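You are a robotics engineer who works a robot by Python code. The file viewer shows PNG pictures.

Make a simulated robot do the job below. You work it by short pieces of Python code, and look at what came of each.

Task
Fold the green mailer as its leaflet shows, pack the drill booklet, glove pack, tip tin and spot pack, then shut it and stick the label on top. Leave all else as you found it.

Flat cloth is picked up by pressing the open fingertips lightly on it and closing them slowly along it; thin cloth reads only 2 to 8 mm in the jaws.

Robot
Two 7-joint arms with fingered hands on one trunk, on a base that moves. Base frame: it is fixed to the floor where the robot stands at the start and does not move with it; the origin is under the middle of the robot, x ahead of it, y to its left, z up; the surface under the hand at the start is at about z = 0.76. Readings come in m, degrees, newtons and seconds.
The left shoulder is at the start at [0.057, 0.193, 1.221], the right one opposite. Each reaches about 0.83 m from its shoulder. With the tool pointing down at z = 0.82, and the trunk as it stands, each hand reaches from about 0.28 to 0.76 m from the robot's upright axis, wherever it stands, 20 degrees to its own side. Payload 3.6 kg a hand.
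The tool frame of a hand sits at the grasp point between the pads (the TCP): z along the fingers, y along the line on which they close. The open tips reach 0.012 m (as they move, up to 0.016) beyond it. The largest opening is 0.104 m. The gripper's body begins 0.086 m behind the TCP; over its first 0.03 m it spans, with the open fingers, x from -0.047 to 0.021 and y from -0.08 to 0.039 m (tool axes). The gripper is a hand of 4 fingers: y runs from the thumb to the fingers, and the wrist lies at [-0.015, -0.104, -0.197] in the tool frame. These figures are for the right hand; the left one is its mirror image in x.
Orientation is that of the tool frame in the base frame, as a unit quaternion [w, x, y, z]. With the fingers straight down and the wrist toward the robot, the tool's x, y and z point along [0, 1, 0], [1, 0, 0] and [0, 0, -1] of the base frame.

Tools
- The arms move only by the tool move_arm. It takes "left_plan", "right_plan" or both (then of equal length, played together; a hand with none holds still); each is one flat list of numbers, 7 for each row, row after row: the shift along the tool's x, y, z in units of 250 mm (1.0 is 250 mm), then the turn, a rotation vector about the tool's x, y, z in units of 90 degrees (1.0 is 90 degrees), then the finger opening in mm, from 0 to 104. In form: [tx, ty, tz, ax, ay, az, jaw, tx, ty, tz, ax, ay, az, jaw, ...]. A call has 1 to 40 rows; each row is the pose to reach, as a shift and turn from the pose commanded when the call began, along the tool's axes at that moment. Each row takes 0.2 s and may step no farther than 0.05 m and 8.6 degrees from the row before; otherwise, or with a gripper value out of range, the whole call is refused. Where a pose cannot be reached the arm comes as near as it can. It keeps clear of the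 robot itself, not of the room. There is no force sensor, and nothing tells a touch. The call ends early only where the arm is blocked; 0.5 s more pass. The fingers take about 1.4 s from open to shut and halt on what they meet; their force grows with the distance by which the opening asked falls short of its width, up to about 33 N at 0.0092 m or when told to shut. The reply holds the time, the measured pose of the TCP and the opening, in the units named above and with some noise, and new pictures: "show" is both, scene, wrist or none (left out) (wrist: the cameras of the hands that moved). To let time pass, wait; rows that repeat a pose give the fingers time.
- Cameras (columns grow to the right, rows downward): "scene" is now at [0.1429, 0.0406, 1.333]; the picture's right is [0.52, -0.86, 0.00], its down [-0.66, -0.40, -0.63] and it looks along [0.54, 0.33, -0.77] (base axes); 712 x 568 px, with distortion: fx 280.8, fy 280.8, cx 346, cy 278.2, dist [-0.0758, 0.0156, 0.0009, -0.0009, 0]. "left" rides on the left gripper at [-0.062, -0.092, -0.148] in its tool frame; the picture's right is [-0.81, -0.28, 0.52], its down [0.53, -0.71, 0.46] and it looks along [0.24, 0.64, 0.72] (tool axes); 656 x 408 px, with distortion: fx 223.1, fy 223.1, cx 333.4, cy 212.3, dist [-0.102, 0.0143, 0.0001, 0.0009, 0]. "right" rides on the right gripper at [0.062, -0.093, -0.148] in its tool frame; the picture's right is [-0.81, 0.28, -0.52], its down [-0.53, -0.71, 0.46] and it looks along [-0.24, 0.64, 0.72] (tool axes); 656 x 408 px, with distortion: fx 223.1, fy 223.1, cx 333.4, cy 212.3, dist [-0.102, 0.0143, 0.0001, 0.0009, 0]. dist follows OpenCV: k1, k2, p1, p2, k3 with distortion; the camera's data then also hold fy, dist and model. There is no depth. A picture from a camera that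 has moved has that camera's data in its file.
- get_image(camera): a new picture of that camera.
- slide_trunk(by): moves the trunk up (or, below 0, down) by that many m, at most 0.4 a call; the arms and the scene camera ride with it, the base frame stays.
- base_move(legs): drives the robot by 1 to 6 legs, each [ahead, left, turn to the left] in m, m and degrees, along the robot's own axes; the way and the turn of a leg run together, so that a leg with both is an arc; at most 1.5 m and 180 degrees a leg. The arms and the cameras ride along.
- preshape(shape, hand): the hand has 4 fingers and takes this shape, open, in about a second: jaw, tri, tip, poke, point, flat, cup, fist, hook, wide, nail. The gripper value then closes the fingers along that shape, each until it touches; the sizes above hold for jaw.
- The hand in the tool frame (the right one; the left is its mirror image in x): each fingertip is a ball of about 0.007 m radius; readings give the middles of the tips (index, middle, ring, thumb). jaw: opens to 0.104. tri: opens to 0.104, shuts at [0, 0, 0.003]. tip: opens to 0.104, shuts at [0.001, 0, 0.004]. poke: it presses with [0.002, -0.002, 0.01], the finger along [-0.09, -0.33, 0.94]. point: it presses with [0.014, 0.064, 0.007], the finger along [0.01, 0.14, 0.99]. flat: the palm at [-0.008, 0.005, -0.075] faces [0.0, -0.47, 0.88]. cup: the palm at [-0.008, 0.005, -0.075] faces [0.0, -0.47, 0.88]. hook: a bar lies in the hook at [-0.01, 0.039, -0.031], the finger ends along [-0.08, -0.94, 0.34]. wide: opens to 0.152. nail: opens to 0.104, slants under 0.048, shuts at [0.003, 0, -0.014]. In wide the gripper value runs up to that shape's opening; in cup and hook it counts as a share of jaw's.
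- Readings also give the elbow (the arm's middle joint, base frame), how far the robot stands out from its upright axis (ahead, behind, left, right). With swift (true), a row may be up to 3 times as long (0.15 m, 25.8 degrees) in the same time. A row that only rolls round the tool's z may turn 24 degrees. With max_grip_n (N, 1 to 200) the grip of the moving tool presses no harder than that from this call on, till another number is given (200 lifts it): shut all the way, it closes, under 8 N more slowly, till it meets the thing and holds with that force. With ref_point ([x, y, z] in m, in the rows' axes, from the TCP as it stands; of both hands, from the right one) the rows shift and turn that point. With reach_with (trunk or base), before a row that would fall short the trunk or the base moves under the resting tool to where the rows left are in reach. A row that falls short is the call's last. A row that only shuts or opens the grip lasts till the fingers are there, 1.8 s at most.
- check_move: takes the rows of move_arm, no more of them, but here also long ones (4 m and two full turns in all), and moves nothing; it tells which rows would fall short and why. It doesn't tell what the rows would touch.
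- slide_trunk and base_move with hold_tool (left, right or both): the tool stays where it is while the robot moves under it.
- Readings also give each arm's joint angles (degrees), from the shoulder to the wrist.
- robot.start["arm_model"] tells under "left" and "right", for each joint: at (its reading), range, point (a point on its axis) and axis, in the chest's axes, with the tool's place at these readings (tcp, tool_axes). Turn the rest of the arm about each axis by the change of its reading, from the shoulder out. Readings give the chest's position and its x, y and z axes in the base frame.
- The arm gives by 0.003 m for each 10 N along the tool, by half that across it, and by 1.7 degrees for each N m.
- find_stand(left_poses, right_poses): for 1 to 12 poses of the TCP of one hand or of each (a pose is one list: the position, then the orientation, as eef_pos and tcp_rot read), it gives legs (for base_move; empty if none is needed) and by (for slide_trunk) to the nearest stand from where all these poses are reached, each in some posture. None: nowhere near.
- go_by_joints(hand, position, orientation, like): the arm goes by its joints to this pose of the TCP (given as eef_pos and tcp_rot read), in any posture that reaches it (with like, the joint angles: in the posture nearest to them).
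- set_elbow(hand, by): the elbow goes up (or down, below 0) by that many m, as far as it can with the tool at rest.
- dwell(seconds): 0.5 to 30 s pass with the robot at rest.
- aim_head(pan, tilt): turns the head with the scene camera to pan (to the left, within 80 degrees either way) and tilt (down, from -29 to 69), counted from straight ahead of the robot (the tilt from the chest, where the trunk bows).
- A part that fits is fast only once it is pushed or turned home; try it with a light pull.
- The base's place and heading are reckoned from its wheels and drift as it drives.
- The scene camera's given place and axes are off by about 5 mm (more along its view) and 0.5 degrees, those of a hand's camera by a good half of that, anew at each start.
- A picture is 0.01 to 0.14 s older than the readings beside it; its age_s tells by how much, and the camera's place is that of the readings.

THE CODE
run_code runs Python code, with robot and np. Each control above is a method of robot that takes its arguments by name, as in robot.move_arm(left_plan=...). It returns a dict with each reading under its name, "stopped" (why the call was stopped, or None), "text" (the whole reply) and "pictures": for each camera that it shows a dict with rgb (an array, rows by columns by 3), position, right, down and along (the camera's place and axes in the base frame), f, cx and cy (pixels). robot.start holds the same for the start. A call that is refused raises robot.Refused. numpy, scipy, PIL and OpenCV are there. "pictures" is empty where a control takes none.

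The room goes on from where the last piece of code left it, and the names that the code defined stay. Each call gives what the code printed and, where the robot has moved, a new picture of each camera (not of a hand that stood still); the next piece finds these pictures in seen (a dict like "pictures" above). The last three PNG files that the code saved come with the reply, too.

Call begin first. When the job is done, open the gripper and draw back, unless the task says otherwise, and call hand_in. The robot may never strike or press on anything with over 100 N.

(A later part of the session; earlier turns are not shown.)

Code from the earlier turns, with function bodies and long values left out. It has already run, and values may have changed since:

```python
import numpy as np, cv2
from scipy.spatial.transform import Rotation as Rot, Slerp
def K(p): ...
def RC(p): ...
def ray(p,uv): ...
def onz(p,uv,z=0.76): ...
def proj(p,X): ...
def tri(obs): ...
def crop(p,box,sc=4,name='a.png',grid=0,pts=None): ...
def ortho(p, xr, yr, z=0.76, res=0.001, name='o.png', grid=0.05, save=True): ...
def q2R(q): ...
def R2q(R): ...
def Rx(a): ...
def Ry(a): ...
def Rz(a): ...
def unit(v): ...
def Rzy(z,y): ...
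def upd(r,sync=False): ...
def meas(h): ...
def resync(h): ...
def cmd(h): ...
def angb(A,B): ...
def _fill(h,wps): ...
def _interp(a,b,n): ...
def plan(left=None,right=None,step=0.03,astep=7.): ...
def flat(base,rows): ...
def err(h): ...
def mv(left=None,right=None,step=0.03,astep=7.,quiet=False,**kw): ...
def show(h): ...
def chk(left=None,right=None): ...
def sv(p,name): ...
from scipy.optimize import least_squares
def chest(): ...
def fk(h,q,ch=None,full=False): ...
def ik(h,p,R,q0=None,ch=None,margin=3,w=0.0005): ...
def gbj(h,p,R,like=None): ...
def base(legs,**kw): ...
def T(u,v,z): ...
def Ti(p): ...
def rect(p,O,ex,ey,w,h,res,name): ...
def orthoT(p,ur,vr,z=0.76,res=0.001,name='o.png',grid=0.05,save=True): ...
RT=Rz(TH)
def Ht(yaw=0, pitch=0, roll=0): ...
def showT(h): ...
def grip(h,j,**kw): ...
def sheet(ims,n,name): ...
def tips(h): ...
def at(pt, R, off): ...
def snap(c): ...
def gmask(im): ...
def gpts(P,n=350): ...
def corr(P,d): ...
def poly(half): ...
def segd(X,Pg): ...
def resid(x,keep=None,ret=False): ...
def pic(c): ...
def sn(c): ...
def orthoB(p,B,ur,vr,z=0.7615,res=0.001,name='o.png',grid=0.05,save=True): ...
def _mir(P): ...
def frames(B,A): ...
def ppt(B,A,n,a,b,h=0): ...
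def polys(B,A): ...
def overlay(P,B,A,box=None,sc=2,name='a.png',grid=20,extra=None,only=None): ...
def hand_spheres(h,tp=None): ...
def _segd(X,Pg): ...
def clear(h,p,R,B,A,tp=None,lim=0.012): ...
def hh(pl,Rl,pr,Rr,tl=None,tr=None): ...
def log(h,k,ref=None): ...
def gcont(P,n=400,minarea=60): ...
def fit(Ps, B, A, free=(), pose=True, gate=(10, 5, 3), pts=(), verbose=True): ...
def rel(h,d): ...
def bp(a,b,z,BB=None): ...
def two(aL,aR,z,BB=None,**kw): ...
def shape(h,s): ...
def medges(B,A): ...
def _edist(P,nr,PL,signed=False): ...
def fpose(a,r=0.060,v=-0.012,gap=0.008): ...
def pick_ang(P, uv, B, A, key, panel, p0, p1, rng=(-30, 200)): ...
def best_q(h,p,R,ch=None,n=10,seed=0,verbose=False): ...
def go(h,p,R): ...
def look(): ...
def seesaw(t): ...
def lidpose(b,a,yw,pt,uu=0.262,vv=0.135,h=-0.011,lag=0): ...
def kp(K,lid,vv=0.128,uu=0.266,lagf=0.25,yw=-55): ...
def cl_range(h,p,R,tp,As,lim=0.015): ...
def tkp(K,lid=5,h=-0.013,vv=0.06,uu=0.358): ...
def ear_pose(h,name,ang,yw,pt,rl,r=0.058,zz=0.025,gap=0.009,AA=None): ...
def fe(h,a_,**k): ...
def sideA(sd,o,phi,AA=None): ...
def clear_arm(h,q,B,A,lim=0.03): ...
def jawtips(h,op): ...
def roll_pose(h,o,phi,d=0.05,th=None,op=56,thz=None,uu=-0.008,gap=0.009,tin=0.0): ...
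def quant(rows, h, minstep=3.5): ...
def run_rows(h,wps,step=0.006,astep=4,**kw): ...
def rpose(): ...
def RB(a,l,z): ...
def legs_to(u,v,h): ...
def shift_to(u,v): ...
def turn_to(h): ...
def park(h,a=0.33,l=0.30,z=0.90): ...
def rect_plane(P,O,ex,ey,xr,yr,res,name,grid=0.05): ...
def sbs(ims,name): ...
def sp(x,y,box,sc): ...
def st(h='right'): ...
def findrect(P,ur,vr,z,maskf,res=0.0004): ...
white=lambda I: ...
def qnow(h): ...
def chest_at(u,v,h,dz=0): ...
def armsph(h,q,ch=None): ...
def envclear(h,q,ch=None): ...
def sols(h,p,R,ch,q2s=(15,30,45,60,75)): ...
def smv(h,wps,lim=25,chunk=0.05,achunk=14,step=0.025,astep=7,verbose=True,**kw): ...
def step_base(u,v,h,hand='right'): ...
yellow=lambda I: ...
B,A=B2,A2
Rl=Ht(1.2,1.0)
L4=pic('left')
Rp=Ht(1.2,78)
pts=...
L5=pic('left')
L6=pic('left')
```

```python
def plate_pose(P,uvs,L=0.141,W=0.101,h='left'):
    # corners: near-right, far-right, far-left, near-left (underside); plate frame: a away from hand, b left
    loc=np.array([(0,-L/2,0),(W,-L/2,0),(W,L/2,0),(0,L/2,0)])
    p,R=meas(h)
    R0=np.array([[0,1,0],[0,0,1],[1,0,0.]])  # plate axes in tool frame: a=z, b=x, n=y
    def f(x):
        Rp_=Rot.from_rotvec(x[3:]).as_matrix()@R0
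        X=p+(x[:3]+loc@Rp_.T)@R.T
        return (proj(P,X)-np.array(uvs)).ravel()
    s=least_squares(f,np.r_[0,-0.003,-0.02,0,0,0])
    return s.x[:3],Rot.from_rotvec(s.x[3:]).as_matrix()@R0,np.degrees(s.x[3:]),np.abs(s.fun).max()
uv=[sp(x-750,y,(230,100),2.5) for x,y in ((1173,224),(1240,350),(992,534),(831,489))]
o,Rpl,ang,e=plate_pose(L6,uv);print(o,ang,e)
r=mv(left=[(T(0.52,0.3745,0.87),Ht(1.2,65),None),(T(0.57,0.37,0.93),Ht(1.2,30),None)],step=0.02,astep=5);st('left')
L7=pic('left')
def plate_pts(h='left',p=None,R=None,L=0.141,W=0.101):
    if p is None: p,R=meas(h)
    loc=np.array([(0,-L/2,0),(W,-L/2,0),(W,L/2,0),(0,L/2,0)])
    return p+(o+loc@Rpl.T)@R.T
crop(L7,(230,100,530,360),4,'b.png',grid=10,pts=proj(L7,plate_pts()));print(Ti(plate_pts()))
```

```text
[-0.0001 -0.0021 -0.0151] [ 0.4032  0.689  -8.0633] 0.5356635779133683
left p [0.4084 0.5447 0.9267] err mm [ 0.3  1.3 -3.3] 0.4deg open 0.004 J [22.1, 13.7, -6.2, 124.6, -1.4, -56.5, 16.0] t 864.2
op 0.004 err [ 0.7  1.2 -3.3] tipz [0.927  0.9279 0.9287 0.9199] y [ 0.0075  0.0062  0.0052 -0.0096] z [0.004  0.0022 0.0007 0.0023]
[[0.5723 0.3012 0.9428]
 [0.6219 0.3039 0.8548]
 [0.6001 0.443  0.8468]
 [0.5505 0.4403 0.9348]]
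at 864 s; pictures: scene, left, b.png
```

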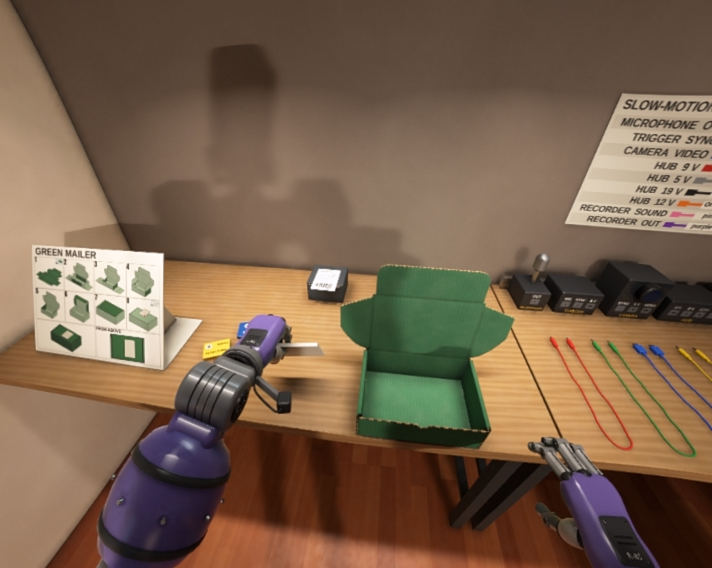

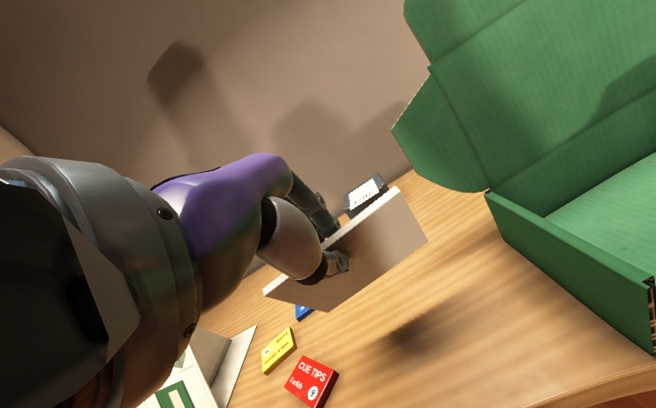

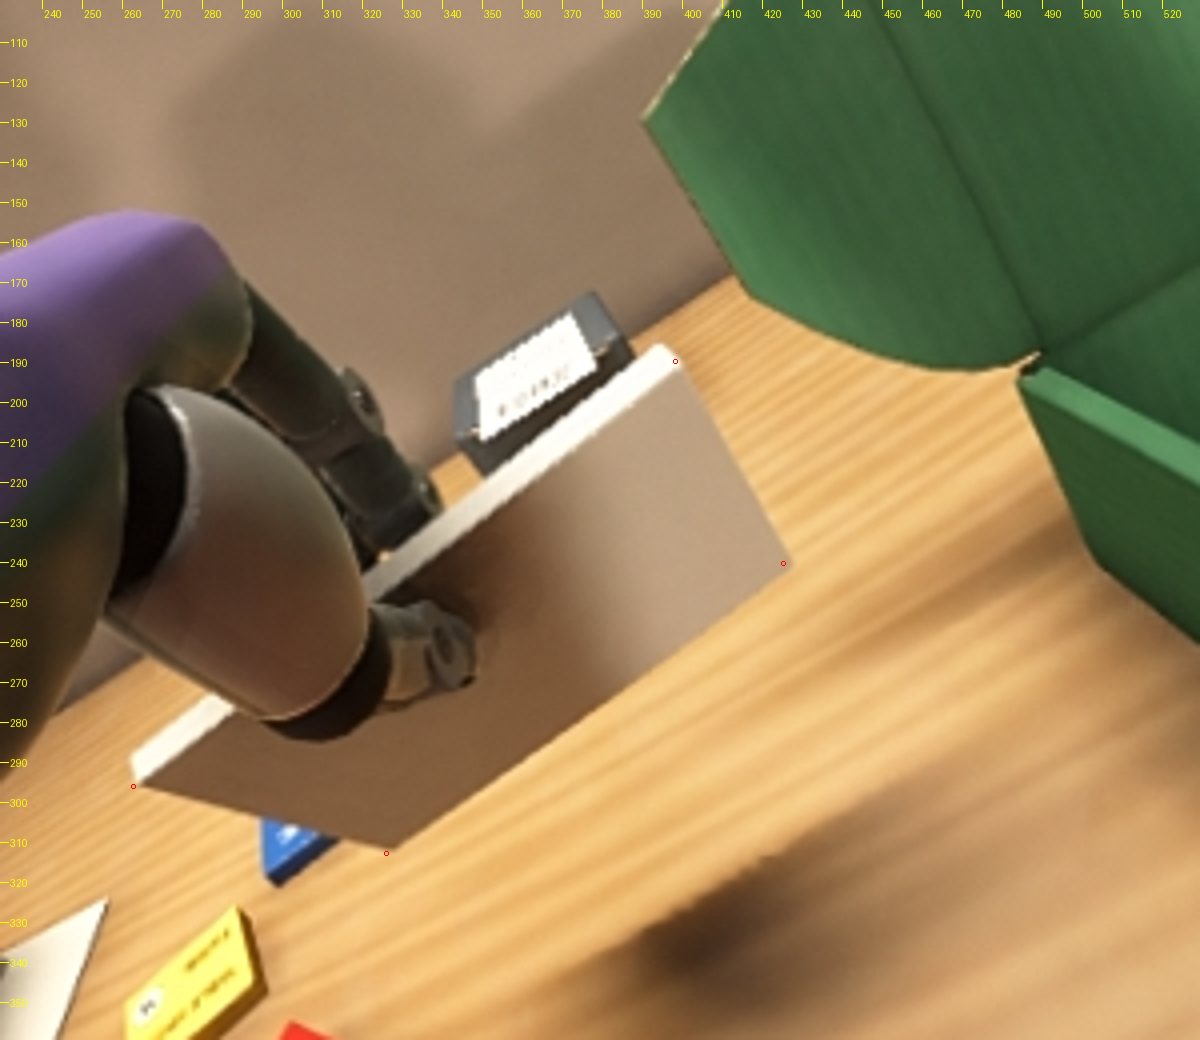

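```python
FLZ=0.7622
def plate_tool(pitch,far_u,far_z,bv=0.0):
    Rw=Ht(B[2],pitch)@np.array([[0,1,0],[0,0,1],[1,0,0.]])
    R=Rw@Rpl.T
    far=T(*bp(far_u,bv,far_z,B))
    return far-R@(o+Rpl@np.array([0.101,0,0])),R
print(bp(0,0,0.77,B))
q=qnow('left')
for nm,(p,R) in (('hover',plate_tool(35,0.04,0.86)),('mid',plate_tool(35,0.06,0.80)),('down',plate_tool(38,0.068,FLZ))):
    q,e,a=ik('left',p,R,q);print(nm,Ti(p),np.round(q),round(e,4),np.round(Ti(fk('left',q,None,True)[2][3]),3),clear('left',p,R,B,A,lim=0.02),hh(p,R,*meas('right')))
r=mv(right=[(rel('right',(0,-0.07,0)),None,None)],quiet=True)
p,R=plate_tool(35,0.035,0.865)
print(chk(left=[(T(0.55,0.25,0.94),R,None),(p,R,None)]))
r=mv(left=[(T(0.555,0.30,0.94),R,None),(p,R,None)],step=0.02,astep=5)
L7=pic('left');S7=pic('scene')
B,A=fit([S7,L7],B,A,free=('K','lid','fL','fR','F'))
overlay(L7,B,A,(200,0,656,408),2.5,'b.png',extra=Ti(plate_pts()))
```

```text
[0.5839 0.0859 0.77  ]
hover [0.5764 0.0854 0.9316] [ 28. -15. -37. 103. -46. -52.  29.] 0.0 [0.156 0.267 0.932] {} (80, 'cam', 'f0p')
mid [0.5964 0.0858 0.8716] [ 29. -14. -34.  91. -51. -43.  39.] 0.0 [0.162 0.274 0.931] {} (74, 'cam', 'f0p')
down [0.6007 0.0859 0.8312] [ 29. -13. -34.  82. -64. -35.  54.] 0.0 [0.161 0.279 0.929] {} (80, 'cam', 'f0')
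every row is in reach
left fingertips at the last pose, as now bent (base frame): [[0.518, 0.274, 0.937], [0.512, 0.29, 0.938], [0.505, 0.306, 0.94], [0.501, 0.276, 0.928]]
left p [0.5094 0.2786 0.936 ] err mm [ 2.1  2.1 -0.6] 0.2deg open 0.0049 J [41.8, -1.4, -52.0, 103.9, -38.9, -67.0, 46.1] t 868.6
B [0.5814, 0.0861, 1.8989] A {'F': 87.0, 'K': 86.4, 'lid': 0.1, 'fL': 5.1, 'eKL': 90.0, 'eFL': 90.0, 'eKR': 90.0, 'eFR': 90.0, 'oR': 90.0, 'sR': 90.0, 'iR': 90.0, 'oL': 90.0, 'sL': 90.0, 'iL': 90.0, 'fR': 0.1, 'tuck': 0.0} n [191, 252] med 0.57
at 869 s; pictures: scene, right, left, b.png
```

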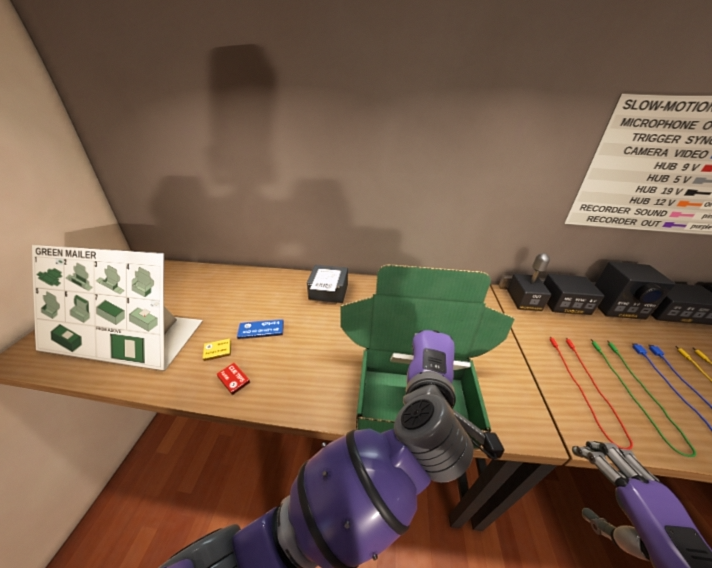

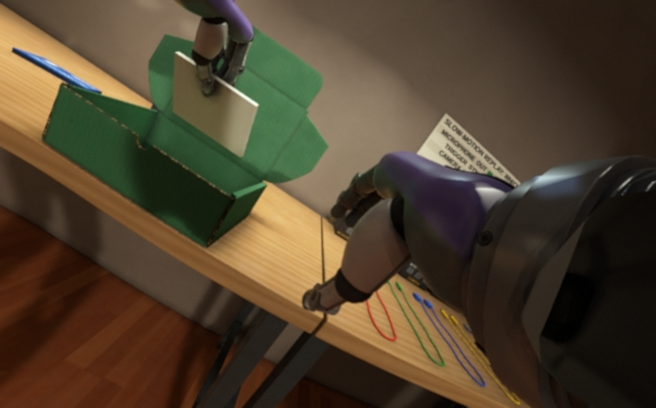

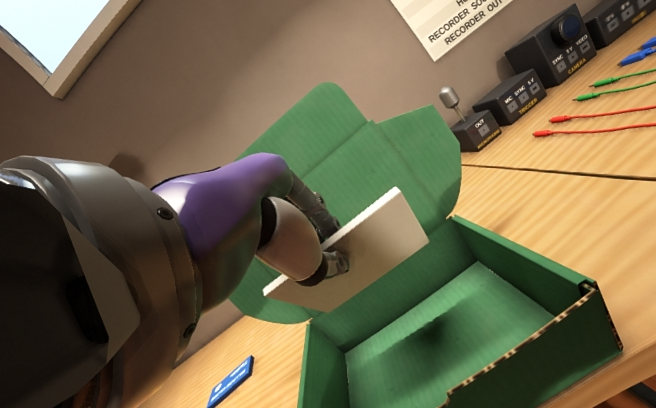

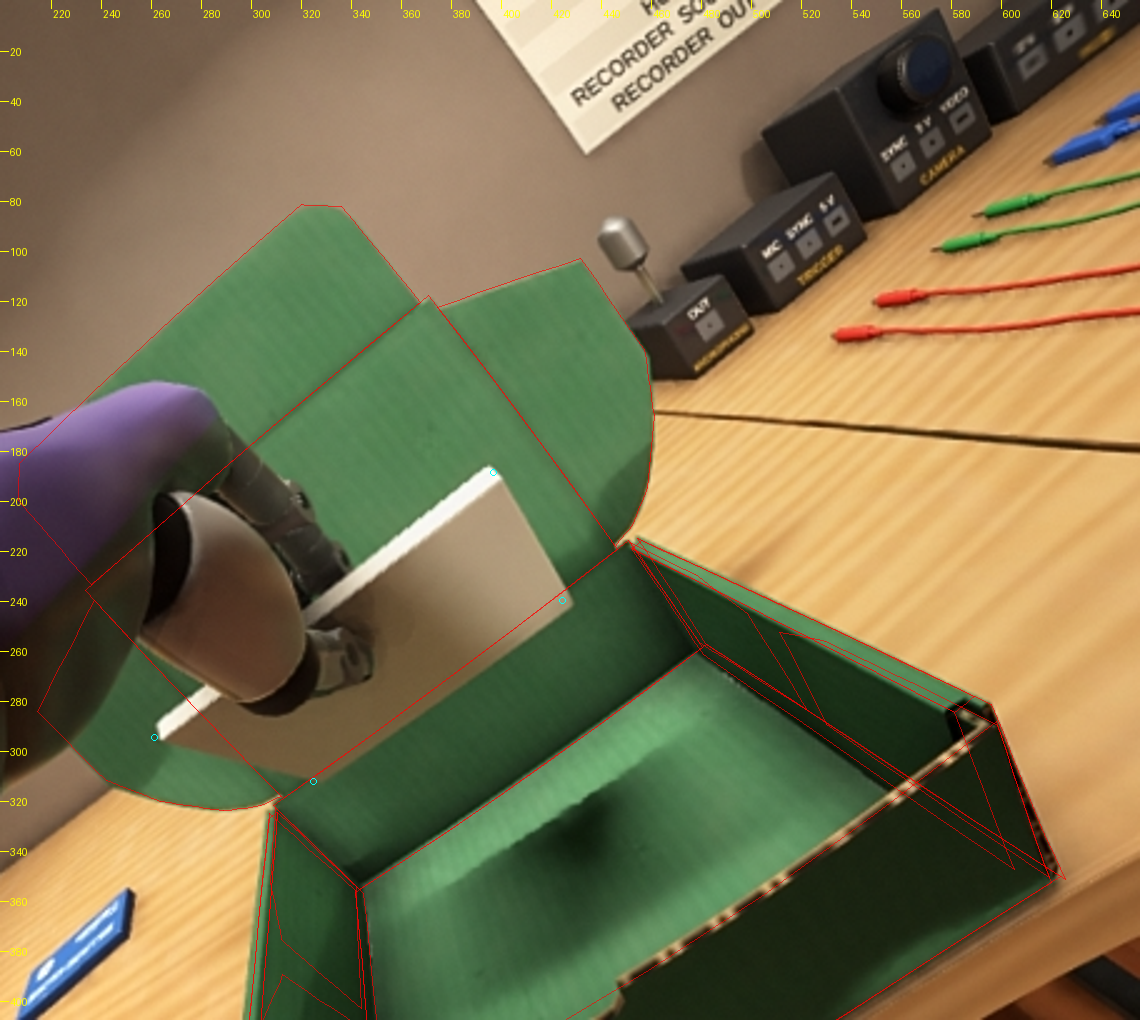

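```python
uv=[sp(x,y,(200,0),2.5) for x,y in ((500,474),(574,604),(313,777),(162,741))]
o,Rpl,ang,e=plate_pose(L7,uv);print(o,ang,e)
p1,R1_=plate_tool(35,0.055,0.80);p2,R2_=plate_tool(38,0.066,FLZ+0.006);p3,R3_=plate_tool(38,0.066,FLZ+0.0005)
print(clear('left',p3,R3_,B,A,lim=0.03))
r=mv(left=[(p1,R1_,None)],step=0.015);r=mv(left=[(p2,R2_,None)],step=0.007)
r=mv(left=[(p3,R3_,None)],step=0.003);st('left');print(Ti(plate_pts()))
L8=pic('left')
overlay(L8,B,A,(200,50,600,408),2.8,'b.png',extra=Ti(plate_pts()),only=['base'])
```

```text
[-0.0011 -0.0042 -0.0151] [ 0.0823 -0.1794 -6.6358] 2.220387184923993
{'thp-F': 25}
left p [0.5251 0.2842 0.8716] err mm [ 0.4 -0.5 -1.3] 0.3deg open 0.0049 J [42.0, -1.0, -53.8, 91.2, -44.9, -60.6, 58.4] t 870.1
left p [0.5316 0.2862 0.8364] err mm [ 0.2 -1.2 -2.2] 0.2deg open 0.0041 J [41.2, -1.4, -54.6, 82.6, -53.5, -54.5, 68.6] t 871.7
left p [0.5323 0.2865 0.8318] err mm [ 0.9 -0.9 -1.3] 0.3deg open 0.0041 J [41.0, -1.5, -54.7, 82.0, -54.1, -54.2, 69.4] t 872.4
op 0.0041 err [ 0.5 -1.2 -1.3] tipz [0.8338 0.8347 0.8372 0.8232] y [ 0.0071  0.0062  0.0053 -0.0107] z [ 0.0024  0.0022 -0.0002  0.0027]
[[0.588  0.0146 0.8412]
 [0.6498 0.0165 0.7613]
 [0.6453 0.1574 0.7611]
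 [0.5835 0.1556 0.841 ]]
at 872 s; pictures: scene, left, b.png
```

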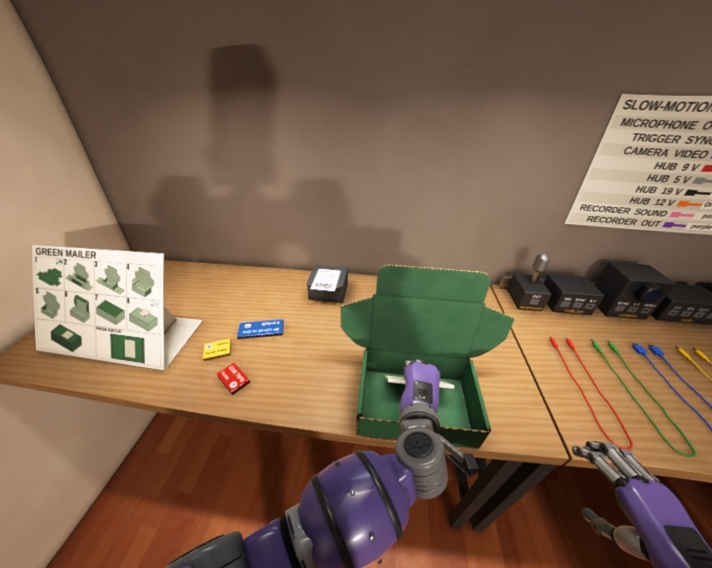

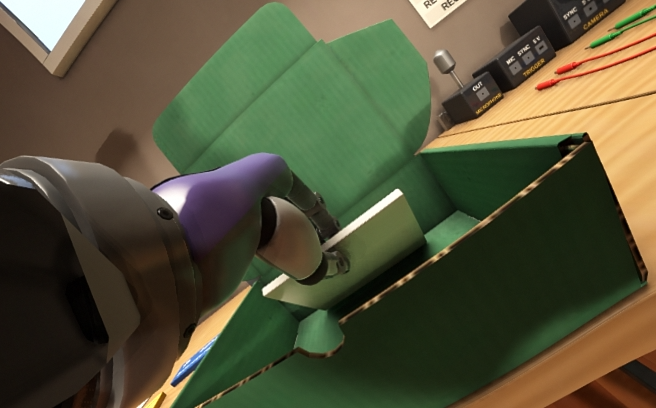

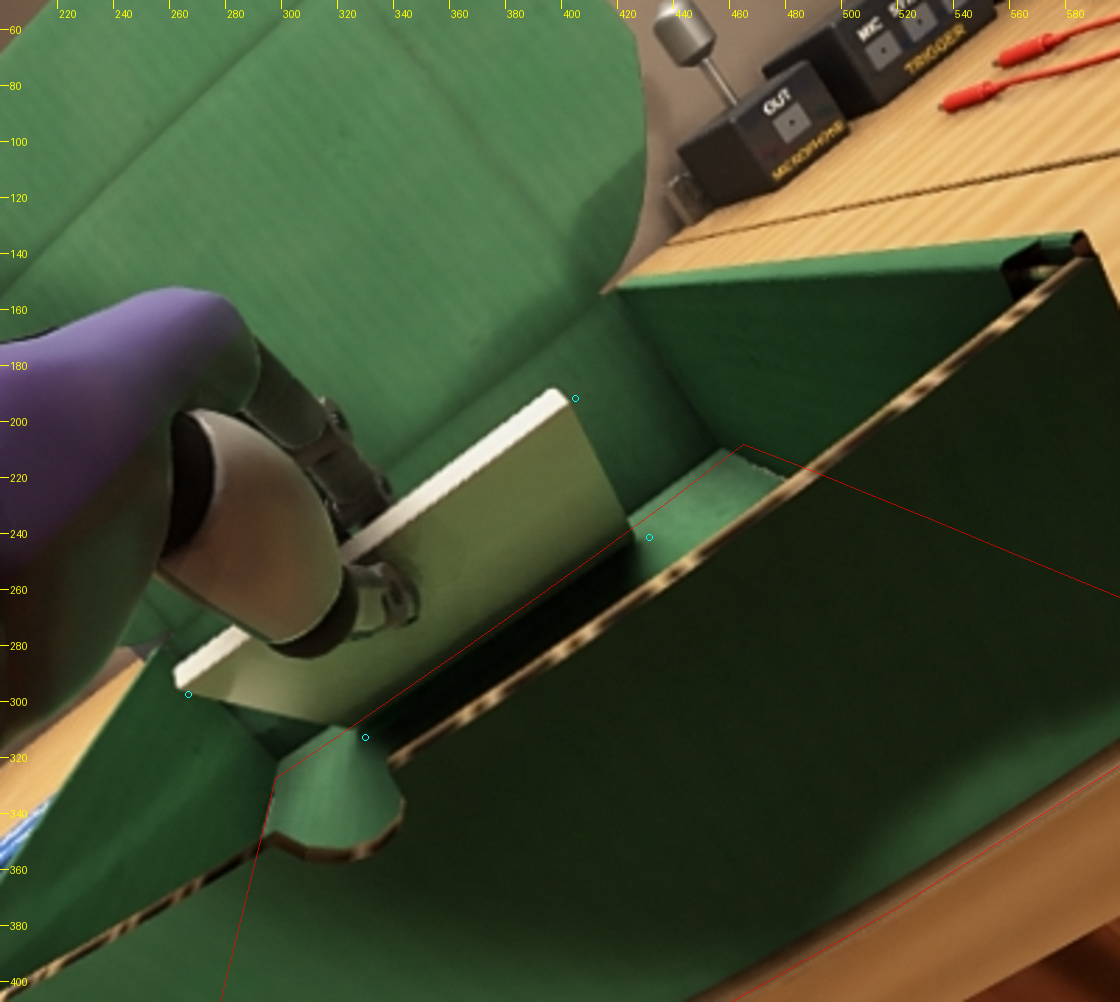

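```python
def thumb_pose(du,hh_,pitch,op,roll):
    R=Ht(B[2],pitch,roll);tp=jawtips('left',op)
    return T(*bp(du,0,FLZ+hh_,B))-R@tp[3],R,op
print(Ti(tips('left')[3]@RT.T) if False else tips('left')[3],np.degrees(Rot.from_matrix(Ht(B[2],38).T@cmd('left')[1]).as_rotvec()))
way=[thumb_pose(0.009,0.058,36,16,6),thumb_pose(-0.004,0.045,30,28,4),thumb_pose(-0.014,0.027,22,36,2),thumb_pose(-0.021,0.014,15,42,0),thumb_pose(-0.036,0.012,8,42,0)]
for p,R,op in way: print(np.round(Ti(p),3),clear('left',p,R,B,A,jawtips('left',op),lim=0.015))
r=mv(left=way[:2],step=0.004,astep=2.5);L8=pic('left')
r=mv(left=way[2:3],step=0.004,astep=2.5);L9=pic('left');R9=pic('right')
sbs([crop(L8,(200,100,520,408),2.2,'b.png'),crop(L9,(200,100,520,408),2.2,'b.png')],'b.png')
```

```text
[0.5916 0.0872 0.8232] [-0.0823  0.1794  6.6358]
[0.601 0.085 0.831] {}
[0.594 0.085 0.82 ] {}
[0.589 0.085 0.801] {}
[0.587 0.086 0.786] {'th-base': 6, 'th-table': 9}
[0.573 0.086 0.781] {'f0-base': 12, 'f1-base': 12, 'th-base': 4, 'thp-F': 13, 'f0-table': 15, 'f1-table': 15, 'th-table': 7}
left p [0.5298 0.285  0.8206] err mm [1.1 1.  0.3] 0.2deg open 0.0318 J [45.1, -1.5, -56.9, 81.2, -42.1, -60.5, 67.4] t 873.9
left p [0.5258 0.2829 0.8015] err mm [1.6 0.  0.2] 0.2deg open 0.0359 J [48.0, -1.9, -57.7, 79.0, -32.1, -64.5, 66.3] t 875.5
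at 875 s; pictures: scene, left, b.png
```

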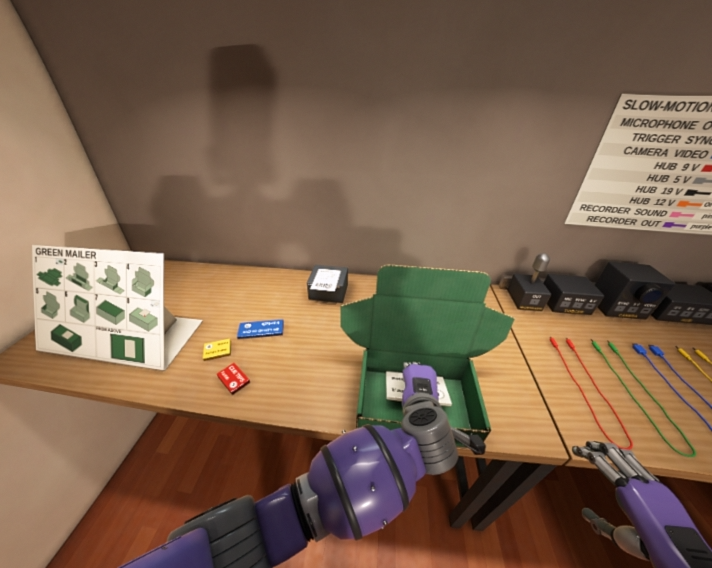

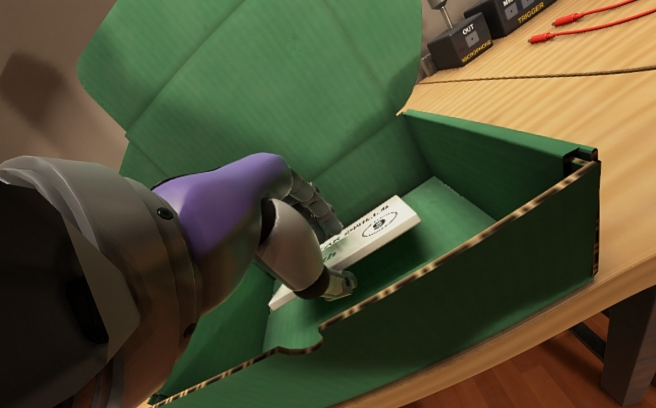

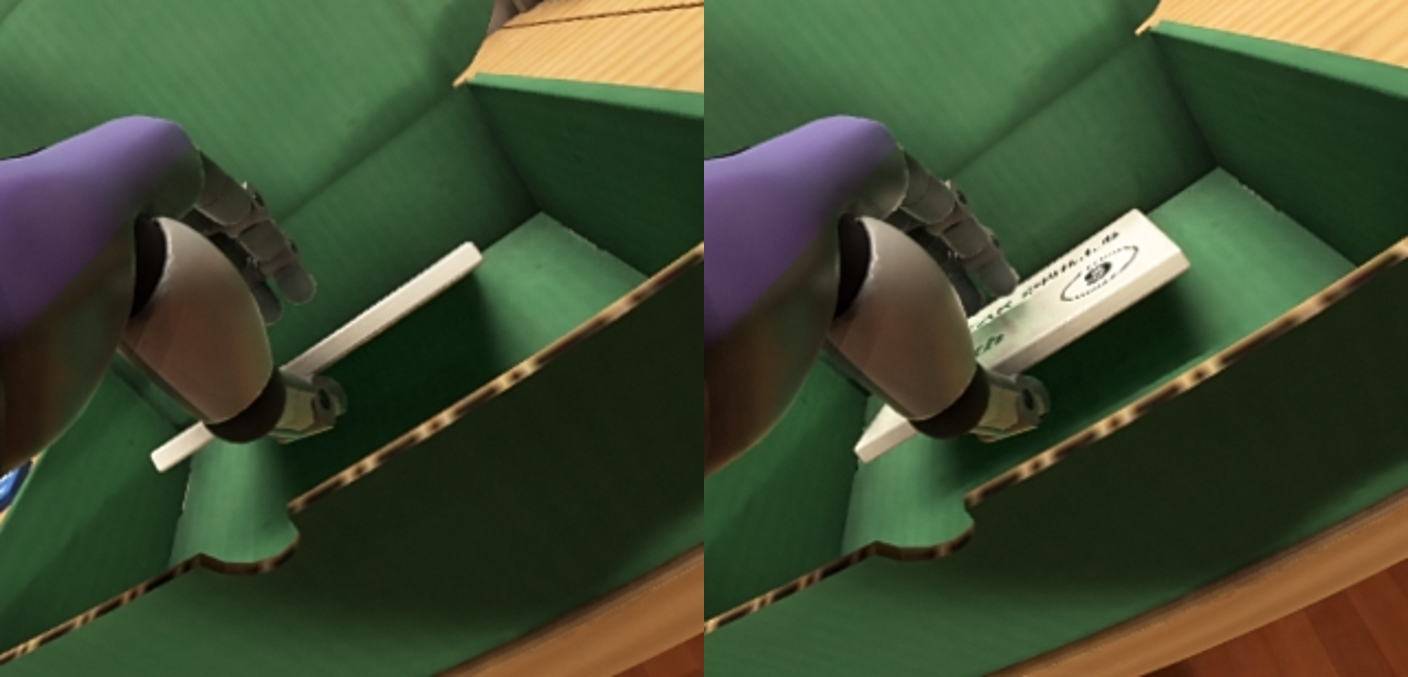

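```python
r=mv(left=way[3:4],step=0.004,astep=2.5);L8=pic('left')
way[4]=thumb_pose(-0.038,0.013,10,44,0)
r=mv(left=way[4:5],step=0.003,astep=2.5);L9=pic('left')
sbs([crop(L8,(200,100,520,408),2.2,'b.png'),crop(L9,(200,100,520,408),2.2,'b.png')],'b.png')
p,R,op=thumb_pose(-0.036,0.04,10,44,0)
r=mv(left=[(p,R,None)],step=0.01)
r=mv(left=[(T(*bp(-0.01,0,0.88,B)),R,None)],step=0.025)
```

```text
left p [0.5216 0.2842 0.7851] err mm [ 0.3  1.6 -1.2] 0.3deg open 0.0427 J [52.6, -1.3, -60.9, 76.3, -21.9, -68.1, 68.3] t 876.8
left p [0.5062 0.278  0.7811] err mm [-1.   1.1 -2.1] 0.2deg open 0.0431 J [52.1, -1.5, -59.5, 78.0, -17.0, -71.4, 64.5] t 878.4
left p [0.5095 0.2791 0.8081] err mm [ 0.5  1.4 -2.1] 0.2deg open 0.0431 J [53.1, -1.4, -58.1, 82.1, -15.5, -75.4, 61.7] t 879.5
left p [0.508  0.278  0.8804] err mm [0.9 1.1 0.4] 0.2deg open 0.0431 J [56.6, -1.8, -55.8, 91.9, -12.0, -86.5, 56.5] t 880.4
at 880 s; pictures: scene, left, b.png
```

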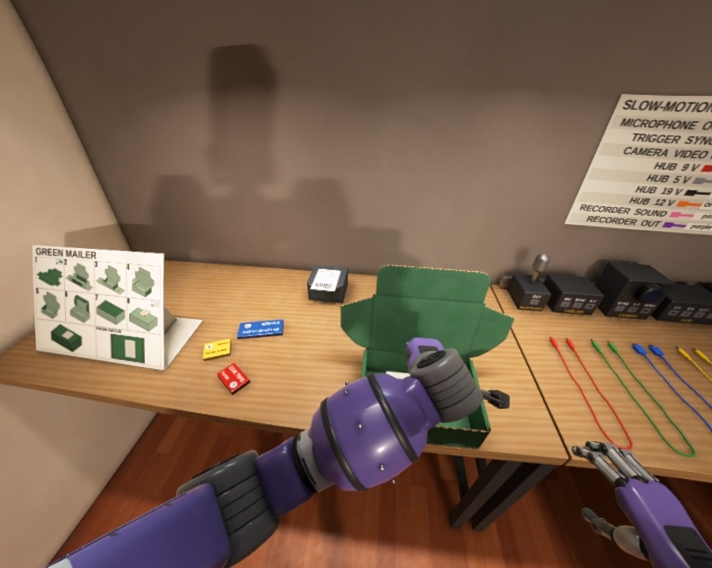

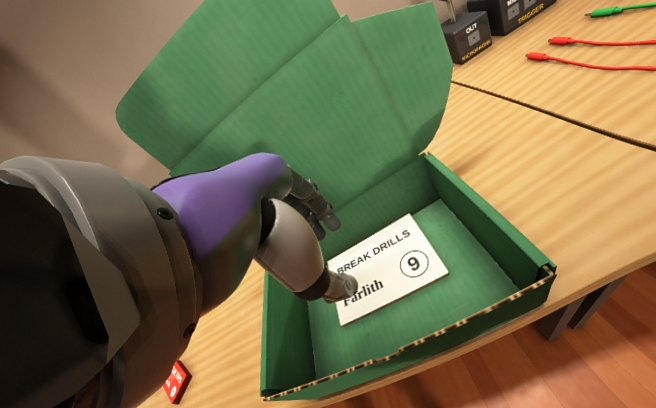

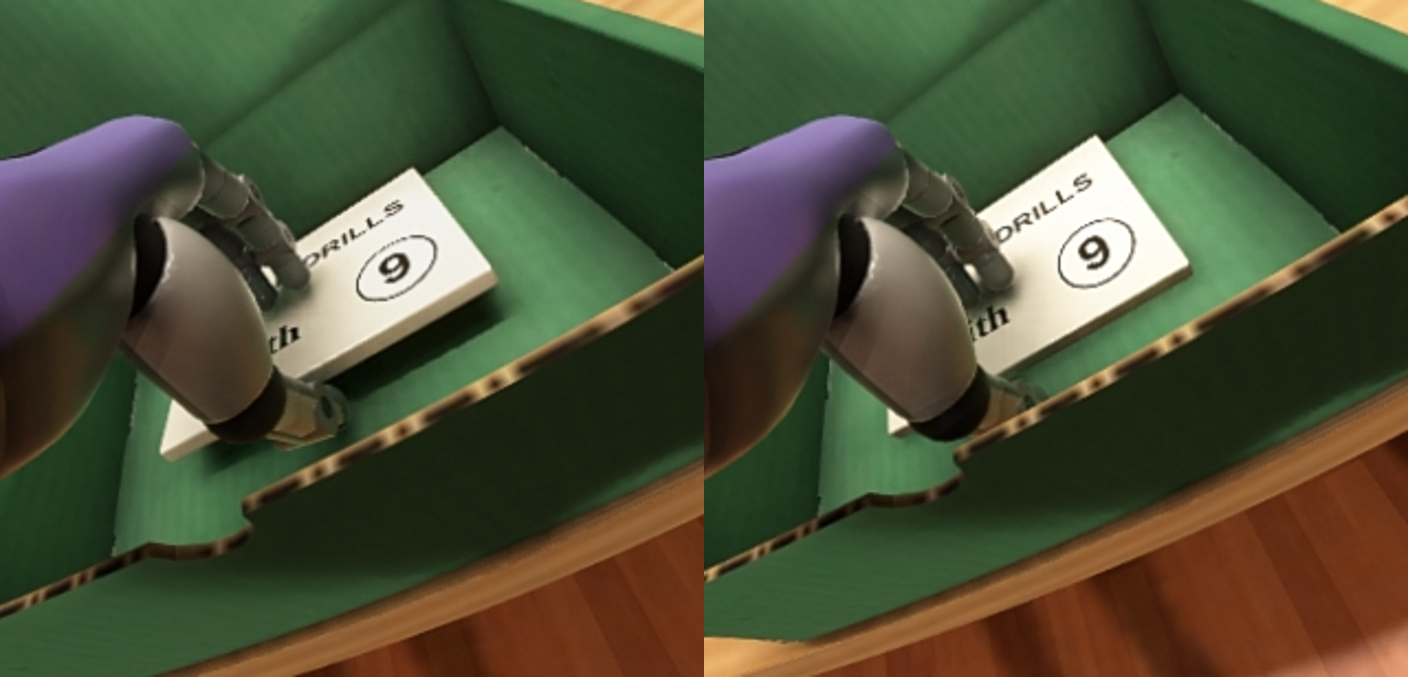

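```python
r=mv(left=[(T(0.54,0.25,0.89),Ht(3,12),None),(T(0.55,0.45,0.86),Ht(12,10),76)],step=0.03,max_grip_n=200)
shift_to(0.135,0.17)
ok=smv('left',[(T(0.755,0.528,0.82),Ht(16,1),None)],chunk=0.08)
L4=pic('left');st('left')
orthoT(L4,(0.62,0.84),(0.42,0.70),0.770,0.00025,'c.png',grid=0.02)
```

```text
left p [0.3635 0.6136 0.8603] err mm [1.6 2.  0.3] 0.3deg open 0.0755 J [35.3, 49.4, -29.1, 115.2, 12.3, -66.5, 54.9] t 883.5
None [0.0678, 0.2029, 21.1] [0.569, 0.26, 0.499, 0.462]
robot T [0.1334 0.1672 1.    ]
[0.696 0.489 0.84 ] [ 46.  45. -31.  96.  21. -62.  45.] elb [0.302 0.572 1.022] ('palm', 185)
[0.755 0.528 0.82 ] [ 60.  38. -33.  70.  28. -56.  32.] elb [0.361 0.542 1.03 ] ('palm', 151)
op 0.0755 err [ 0.6 -0.   0.8] tipz [0.8173 0.8172 0.8216 0.8173] y [ 0.045   0.0449  0.0452 -0.0447] z [0.0044 0.0045 0.0001 0.0026]
at 888 s; pictures: scene, right, left, c.png
```

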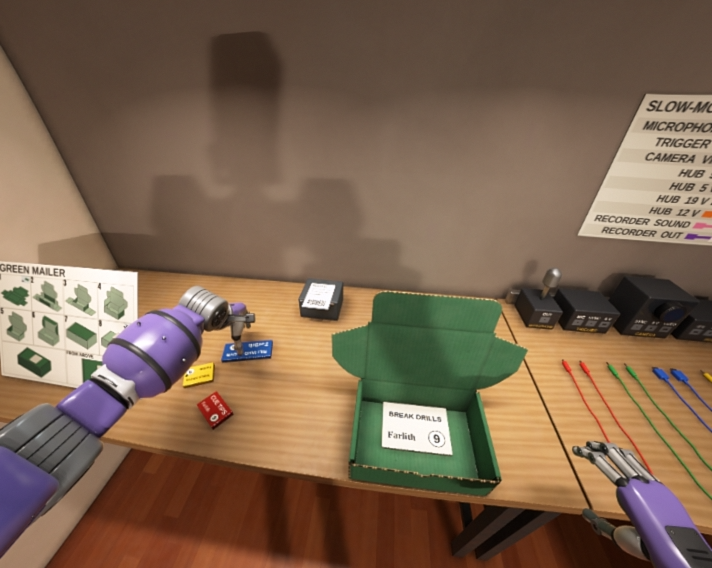

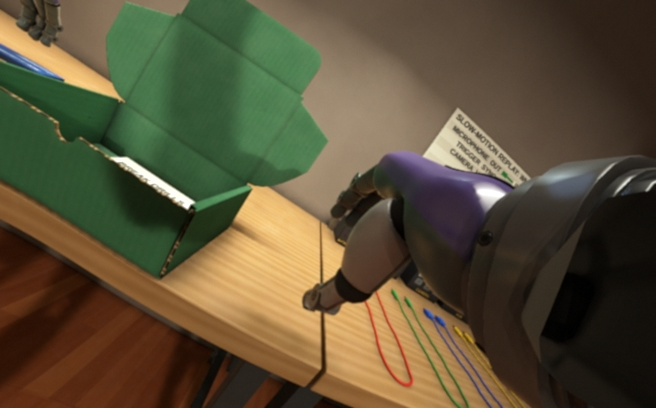

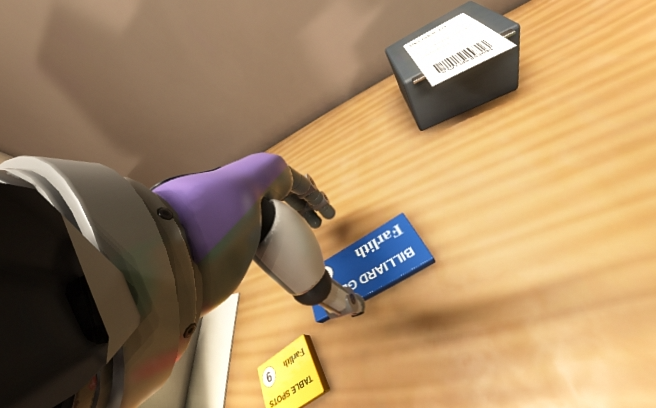

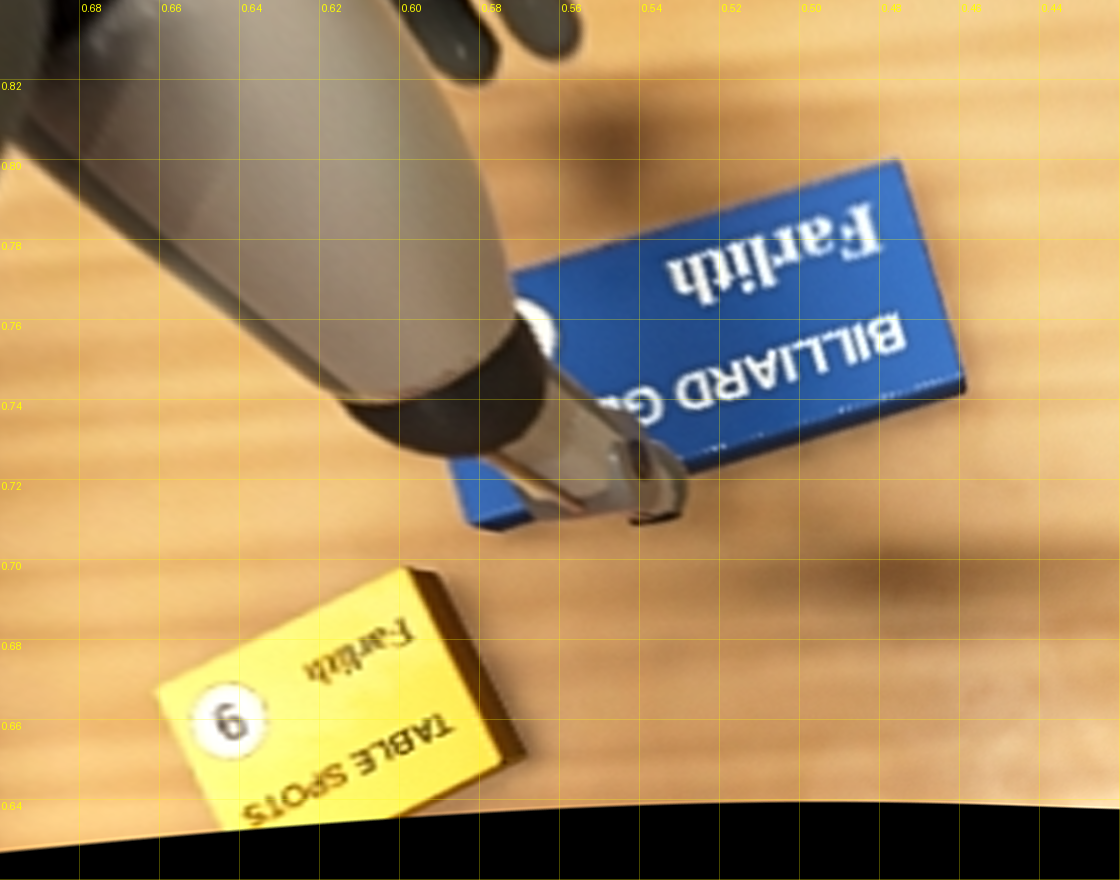

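```python
Rg=Ht(16.4,1)
r=mv(left=[(T(0.7555,0.527,0.780),Rg,72)],step=0.012,quiet=True)
r=mv(left=[(T(0.7555,0.527,0.7712),Rg,None)],step=0.004,quiet=True);st('left')
grip('left',0,max_grip_n=10);st('left')
r=mv(left=[(T(0.7555,0.527,0.80),Rg,None)],step=0.008,quiet=True);st('left')
if r['left_opening']>0.045:
    S7=pic('scene');B,A=fit([S7],B,A,free=('K','fL'))
    ok=smv('left',[(T(0.62,0.43,0.82),Ht(10,1),None),(T(0.575,0.33,0.865),Ht(5,1),None),(T(*bp(0.0,0,0.865,B)),Ht(B[2],1),None)],chunk=0.12,step=0.02);st('left')
    L7=pic('left');S7=pic('scene')
    B,A=fit([S7,L7],B,A,free=('K','fL','F'))
    overlay(L7,B,A,(200,50,600,408),2.8,'b.png')
```

```text
op 0.0724 err [-0.  -0.4  0.3] tipz [0.7682 0.7681 0.772  0.7675] y [ 0.0423  0.043   0.0429 -0.0434] z [0.0042 0.0043 0.0004 0.0031]
op 0.0514 err [-0.4 -0.6  0.3] tipz [0.7686 0.7683 0.7722 0.7674] y [ 0.029   0.0299  0.0299 -0.0388] z [ 0.0034  0.0037 -0.0003  0.0034]
op 0.0498 err [ 1.1 -0.   1.1] tipz [0.7983 0.7981 0.8031 0.7973] y [ 0.029   0.0299  0.0292 -0.038 ] z [ 0.0034  0.0037 -0.0013  0.003 ]
B [0.5836, 0.086, 1.5704] A {'F': 87.0, 'K': 87.3, 'lid': 0.1, 'fL': 4.1, 'eKL': 90.0, 'eFL': 90.0, 'eKR': 90.0, 'eFR': 90.0, 'oR': 90.0, 'sR': 90.0, 'iR': 90.0, 'oL': 90.0, 'sL': 90.0, 'iL': 90.0, 'fR': 0.1, 'tuck': 0.0} n [219] med 0.46
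[0.688 0.478 0.81 ] [ 47.  42. -33.  91.  23. -62.  42.] elb [0.308 0.562 1.016] ('palm', 194)
[0.62 0.43 0.82] [ 37.  46. -32. 110.  18. -69.  50.] elb [0.265 0.579 1.013] ('palm', 244)
[0.575 0.33  0.865] [ 40.  39. -39. 126.  12. -87.  53.] elb [0.282 0.545 0.988] ('fore', 345)
[0.578 0.249 0.865] [ 45.  26. -47. 122.   4. -94.  55.] elb [0.313 0.481 0.964] ('upper', 346)
[0.581 0.167 0.865] [ 49.  14. -54. 114.  -2. -97.  57.] elb [0.34  0.414 0.958] ('upper', 370)
[0.584 0.086 0.865] [ 53.   1. -60. 102.  -6. -98.  59.] elb [0.358 0.343 0.963] ('upper', 414)
op 0.0499 err [ 0.7 -0.2  0.6] tipz [0.8614 0.8625 0.8659 0.862 ] y [ 0.0297  0.0299  0.0298 -0.038 ] z [0.0048 0.0037 0.0003 0.0028]
B [0.5873, 0.0859, 1.39] A {'F': 87.0, 'K': 87.7, 'lid': 0.1, 'fL': 9.8, 'eKL': 90.0, 'eFL': 90.0, 'eKR': 90.0, 'eFR': 90.0, 'oR': 90.0, 'sR': 90.0, 'iR': 90.0, 'oL': 90.0, 'sL': 90.0, 'iL': 90.0, 'fR': 0.1, 'tuck': 0.0} n [191, 281] med 0.46
at 901 s; pictures: scene, left, b.png
```

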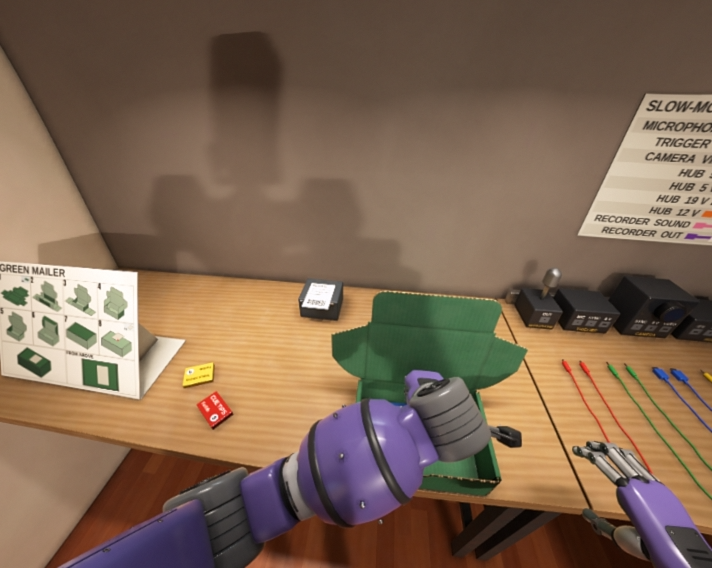

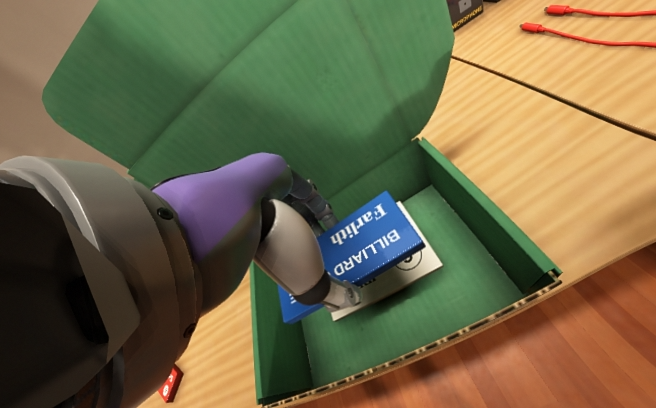

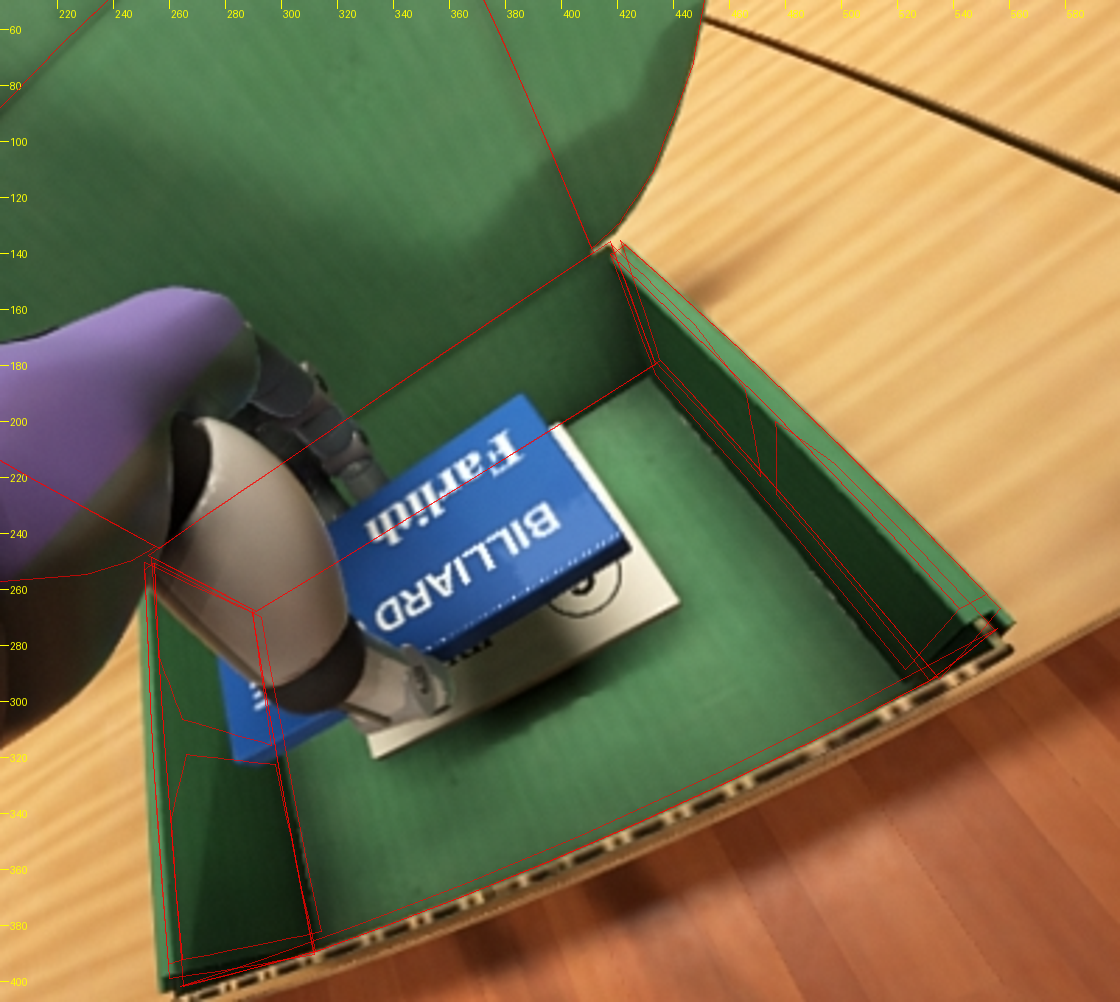

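```python
print(Ti(onz(L7,[sp(680,602,(200,50),2.8),sp(377,757,(200,50),2.8),sp(561,422,(200,50),2.8)],0.768)))
B[0]=0.583;A['K']=86;A['lid']=1
Rg=Ht(B[2],1)
p=T(*bp(0.017,-0.002,0.7815,B));print(clear('left',p,Rg,B,A,jawtips('left',66),lim=0.025))
r=mv(left=[(T(*bp(0.015,-0.002,0.79,B)),Rg,None)],step=0.015,quiet=True)
r=mv(left=[(p,Rg,None)],step=0.003,quiet=True);st('left')
grip('left',68);st('left')
r=mv(left=[(T(*bp(0.015,-0.002,0.80,B)),Rg,None)],step=0.008,quiet=True)
r=mv(left=[(T(*bp(0.0,0,0.865,B)),Rg,None)],step=0.025,quiet=True)
L7=pic('left')
orthoT(L7,(0.48,0.70),(-0.06,0.23),0.779,0.00025,'c.png',grid=0.02)
```

```text
[[0.5662 0.0152 0.768 ]
 [0.5632 0.1542 0.768 ]
 [0.6662 0.0169 0.768 ]]
{'f0-base': 9, 'f1-base': 9, 'f2-base': 12, 'th-base': 8, 'f0p-K': 20, 'f0-K': 17, 'f1p-K': 20, 'f1-K': 17, 'f2p-K': 13, 'f2-K': 15, 'f0p-lid': 24, 'f1p-lid': 23, 'f2p-lid': 17, 'f2-lid': 19, 'f0-table': 12, 'f1-table': 12, 'f2-table': 16, 'th-table': 11}
op 0.0499 err [ 0.2 -0.6  1.8] tipz [0.7792 0.7802 0.7835 0.7797] y [ 0.0297  0.0299  0.0298 -0.038 ] z [0.0048 0.0037 0.0003 0.0028]
op 0.07 err [ 0.3  1.2 -0.7] tipz [0.7771 0.7773 0.7814 0.7767] y [ 0.0407  0.0449  0.0415 -0.0433] z [0.0047 0.0045 0.0003 0.0031]
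at 907 s; pictures: scene, left, c.png
```

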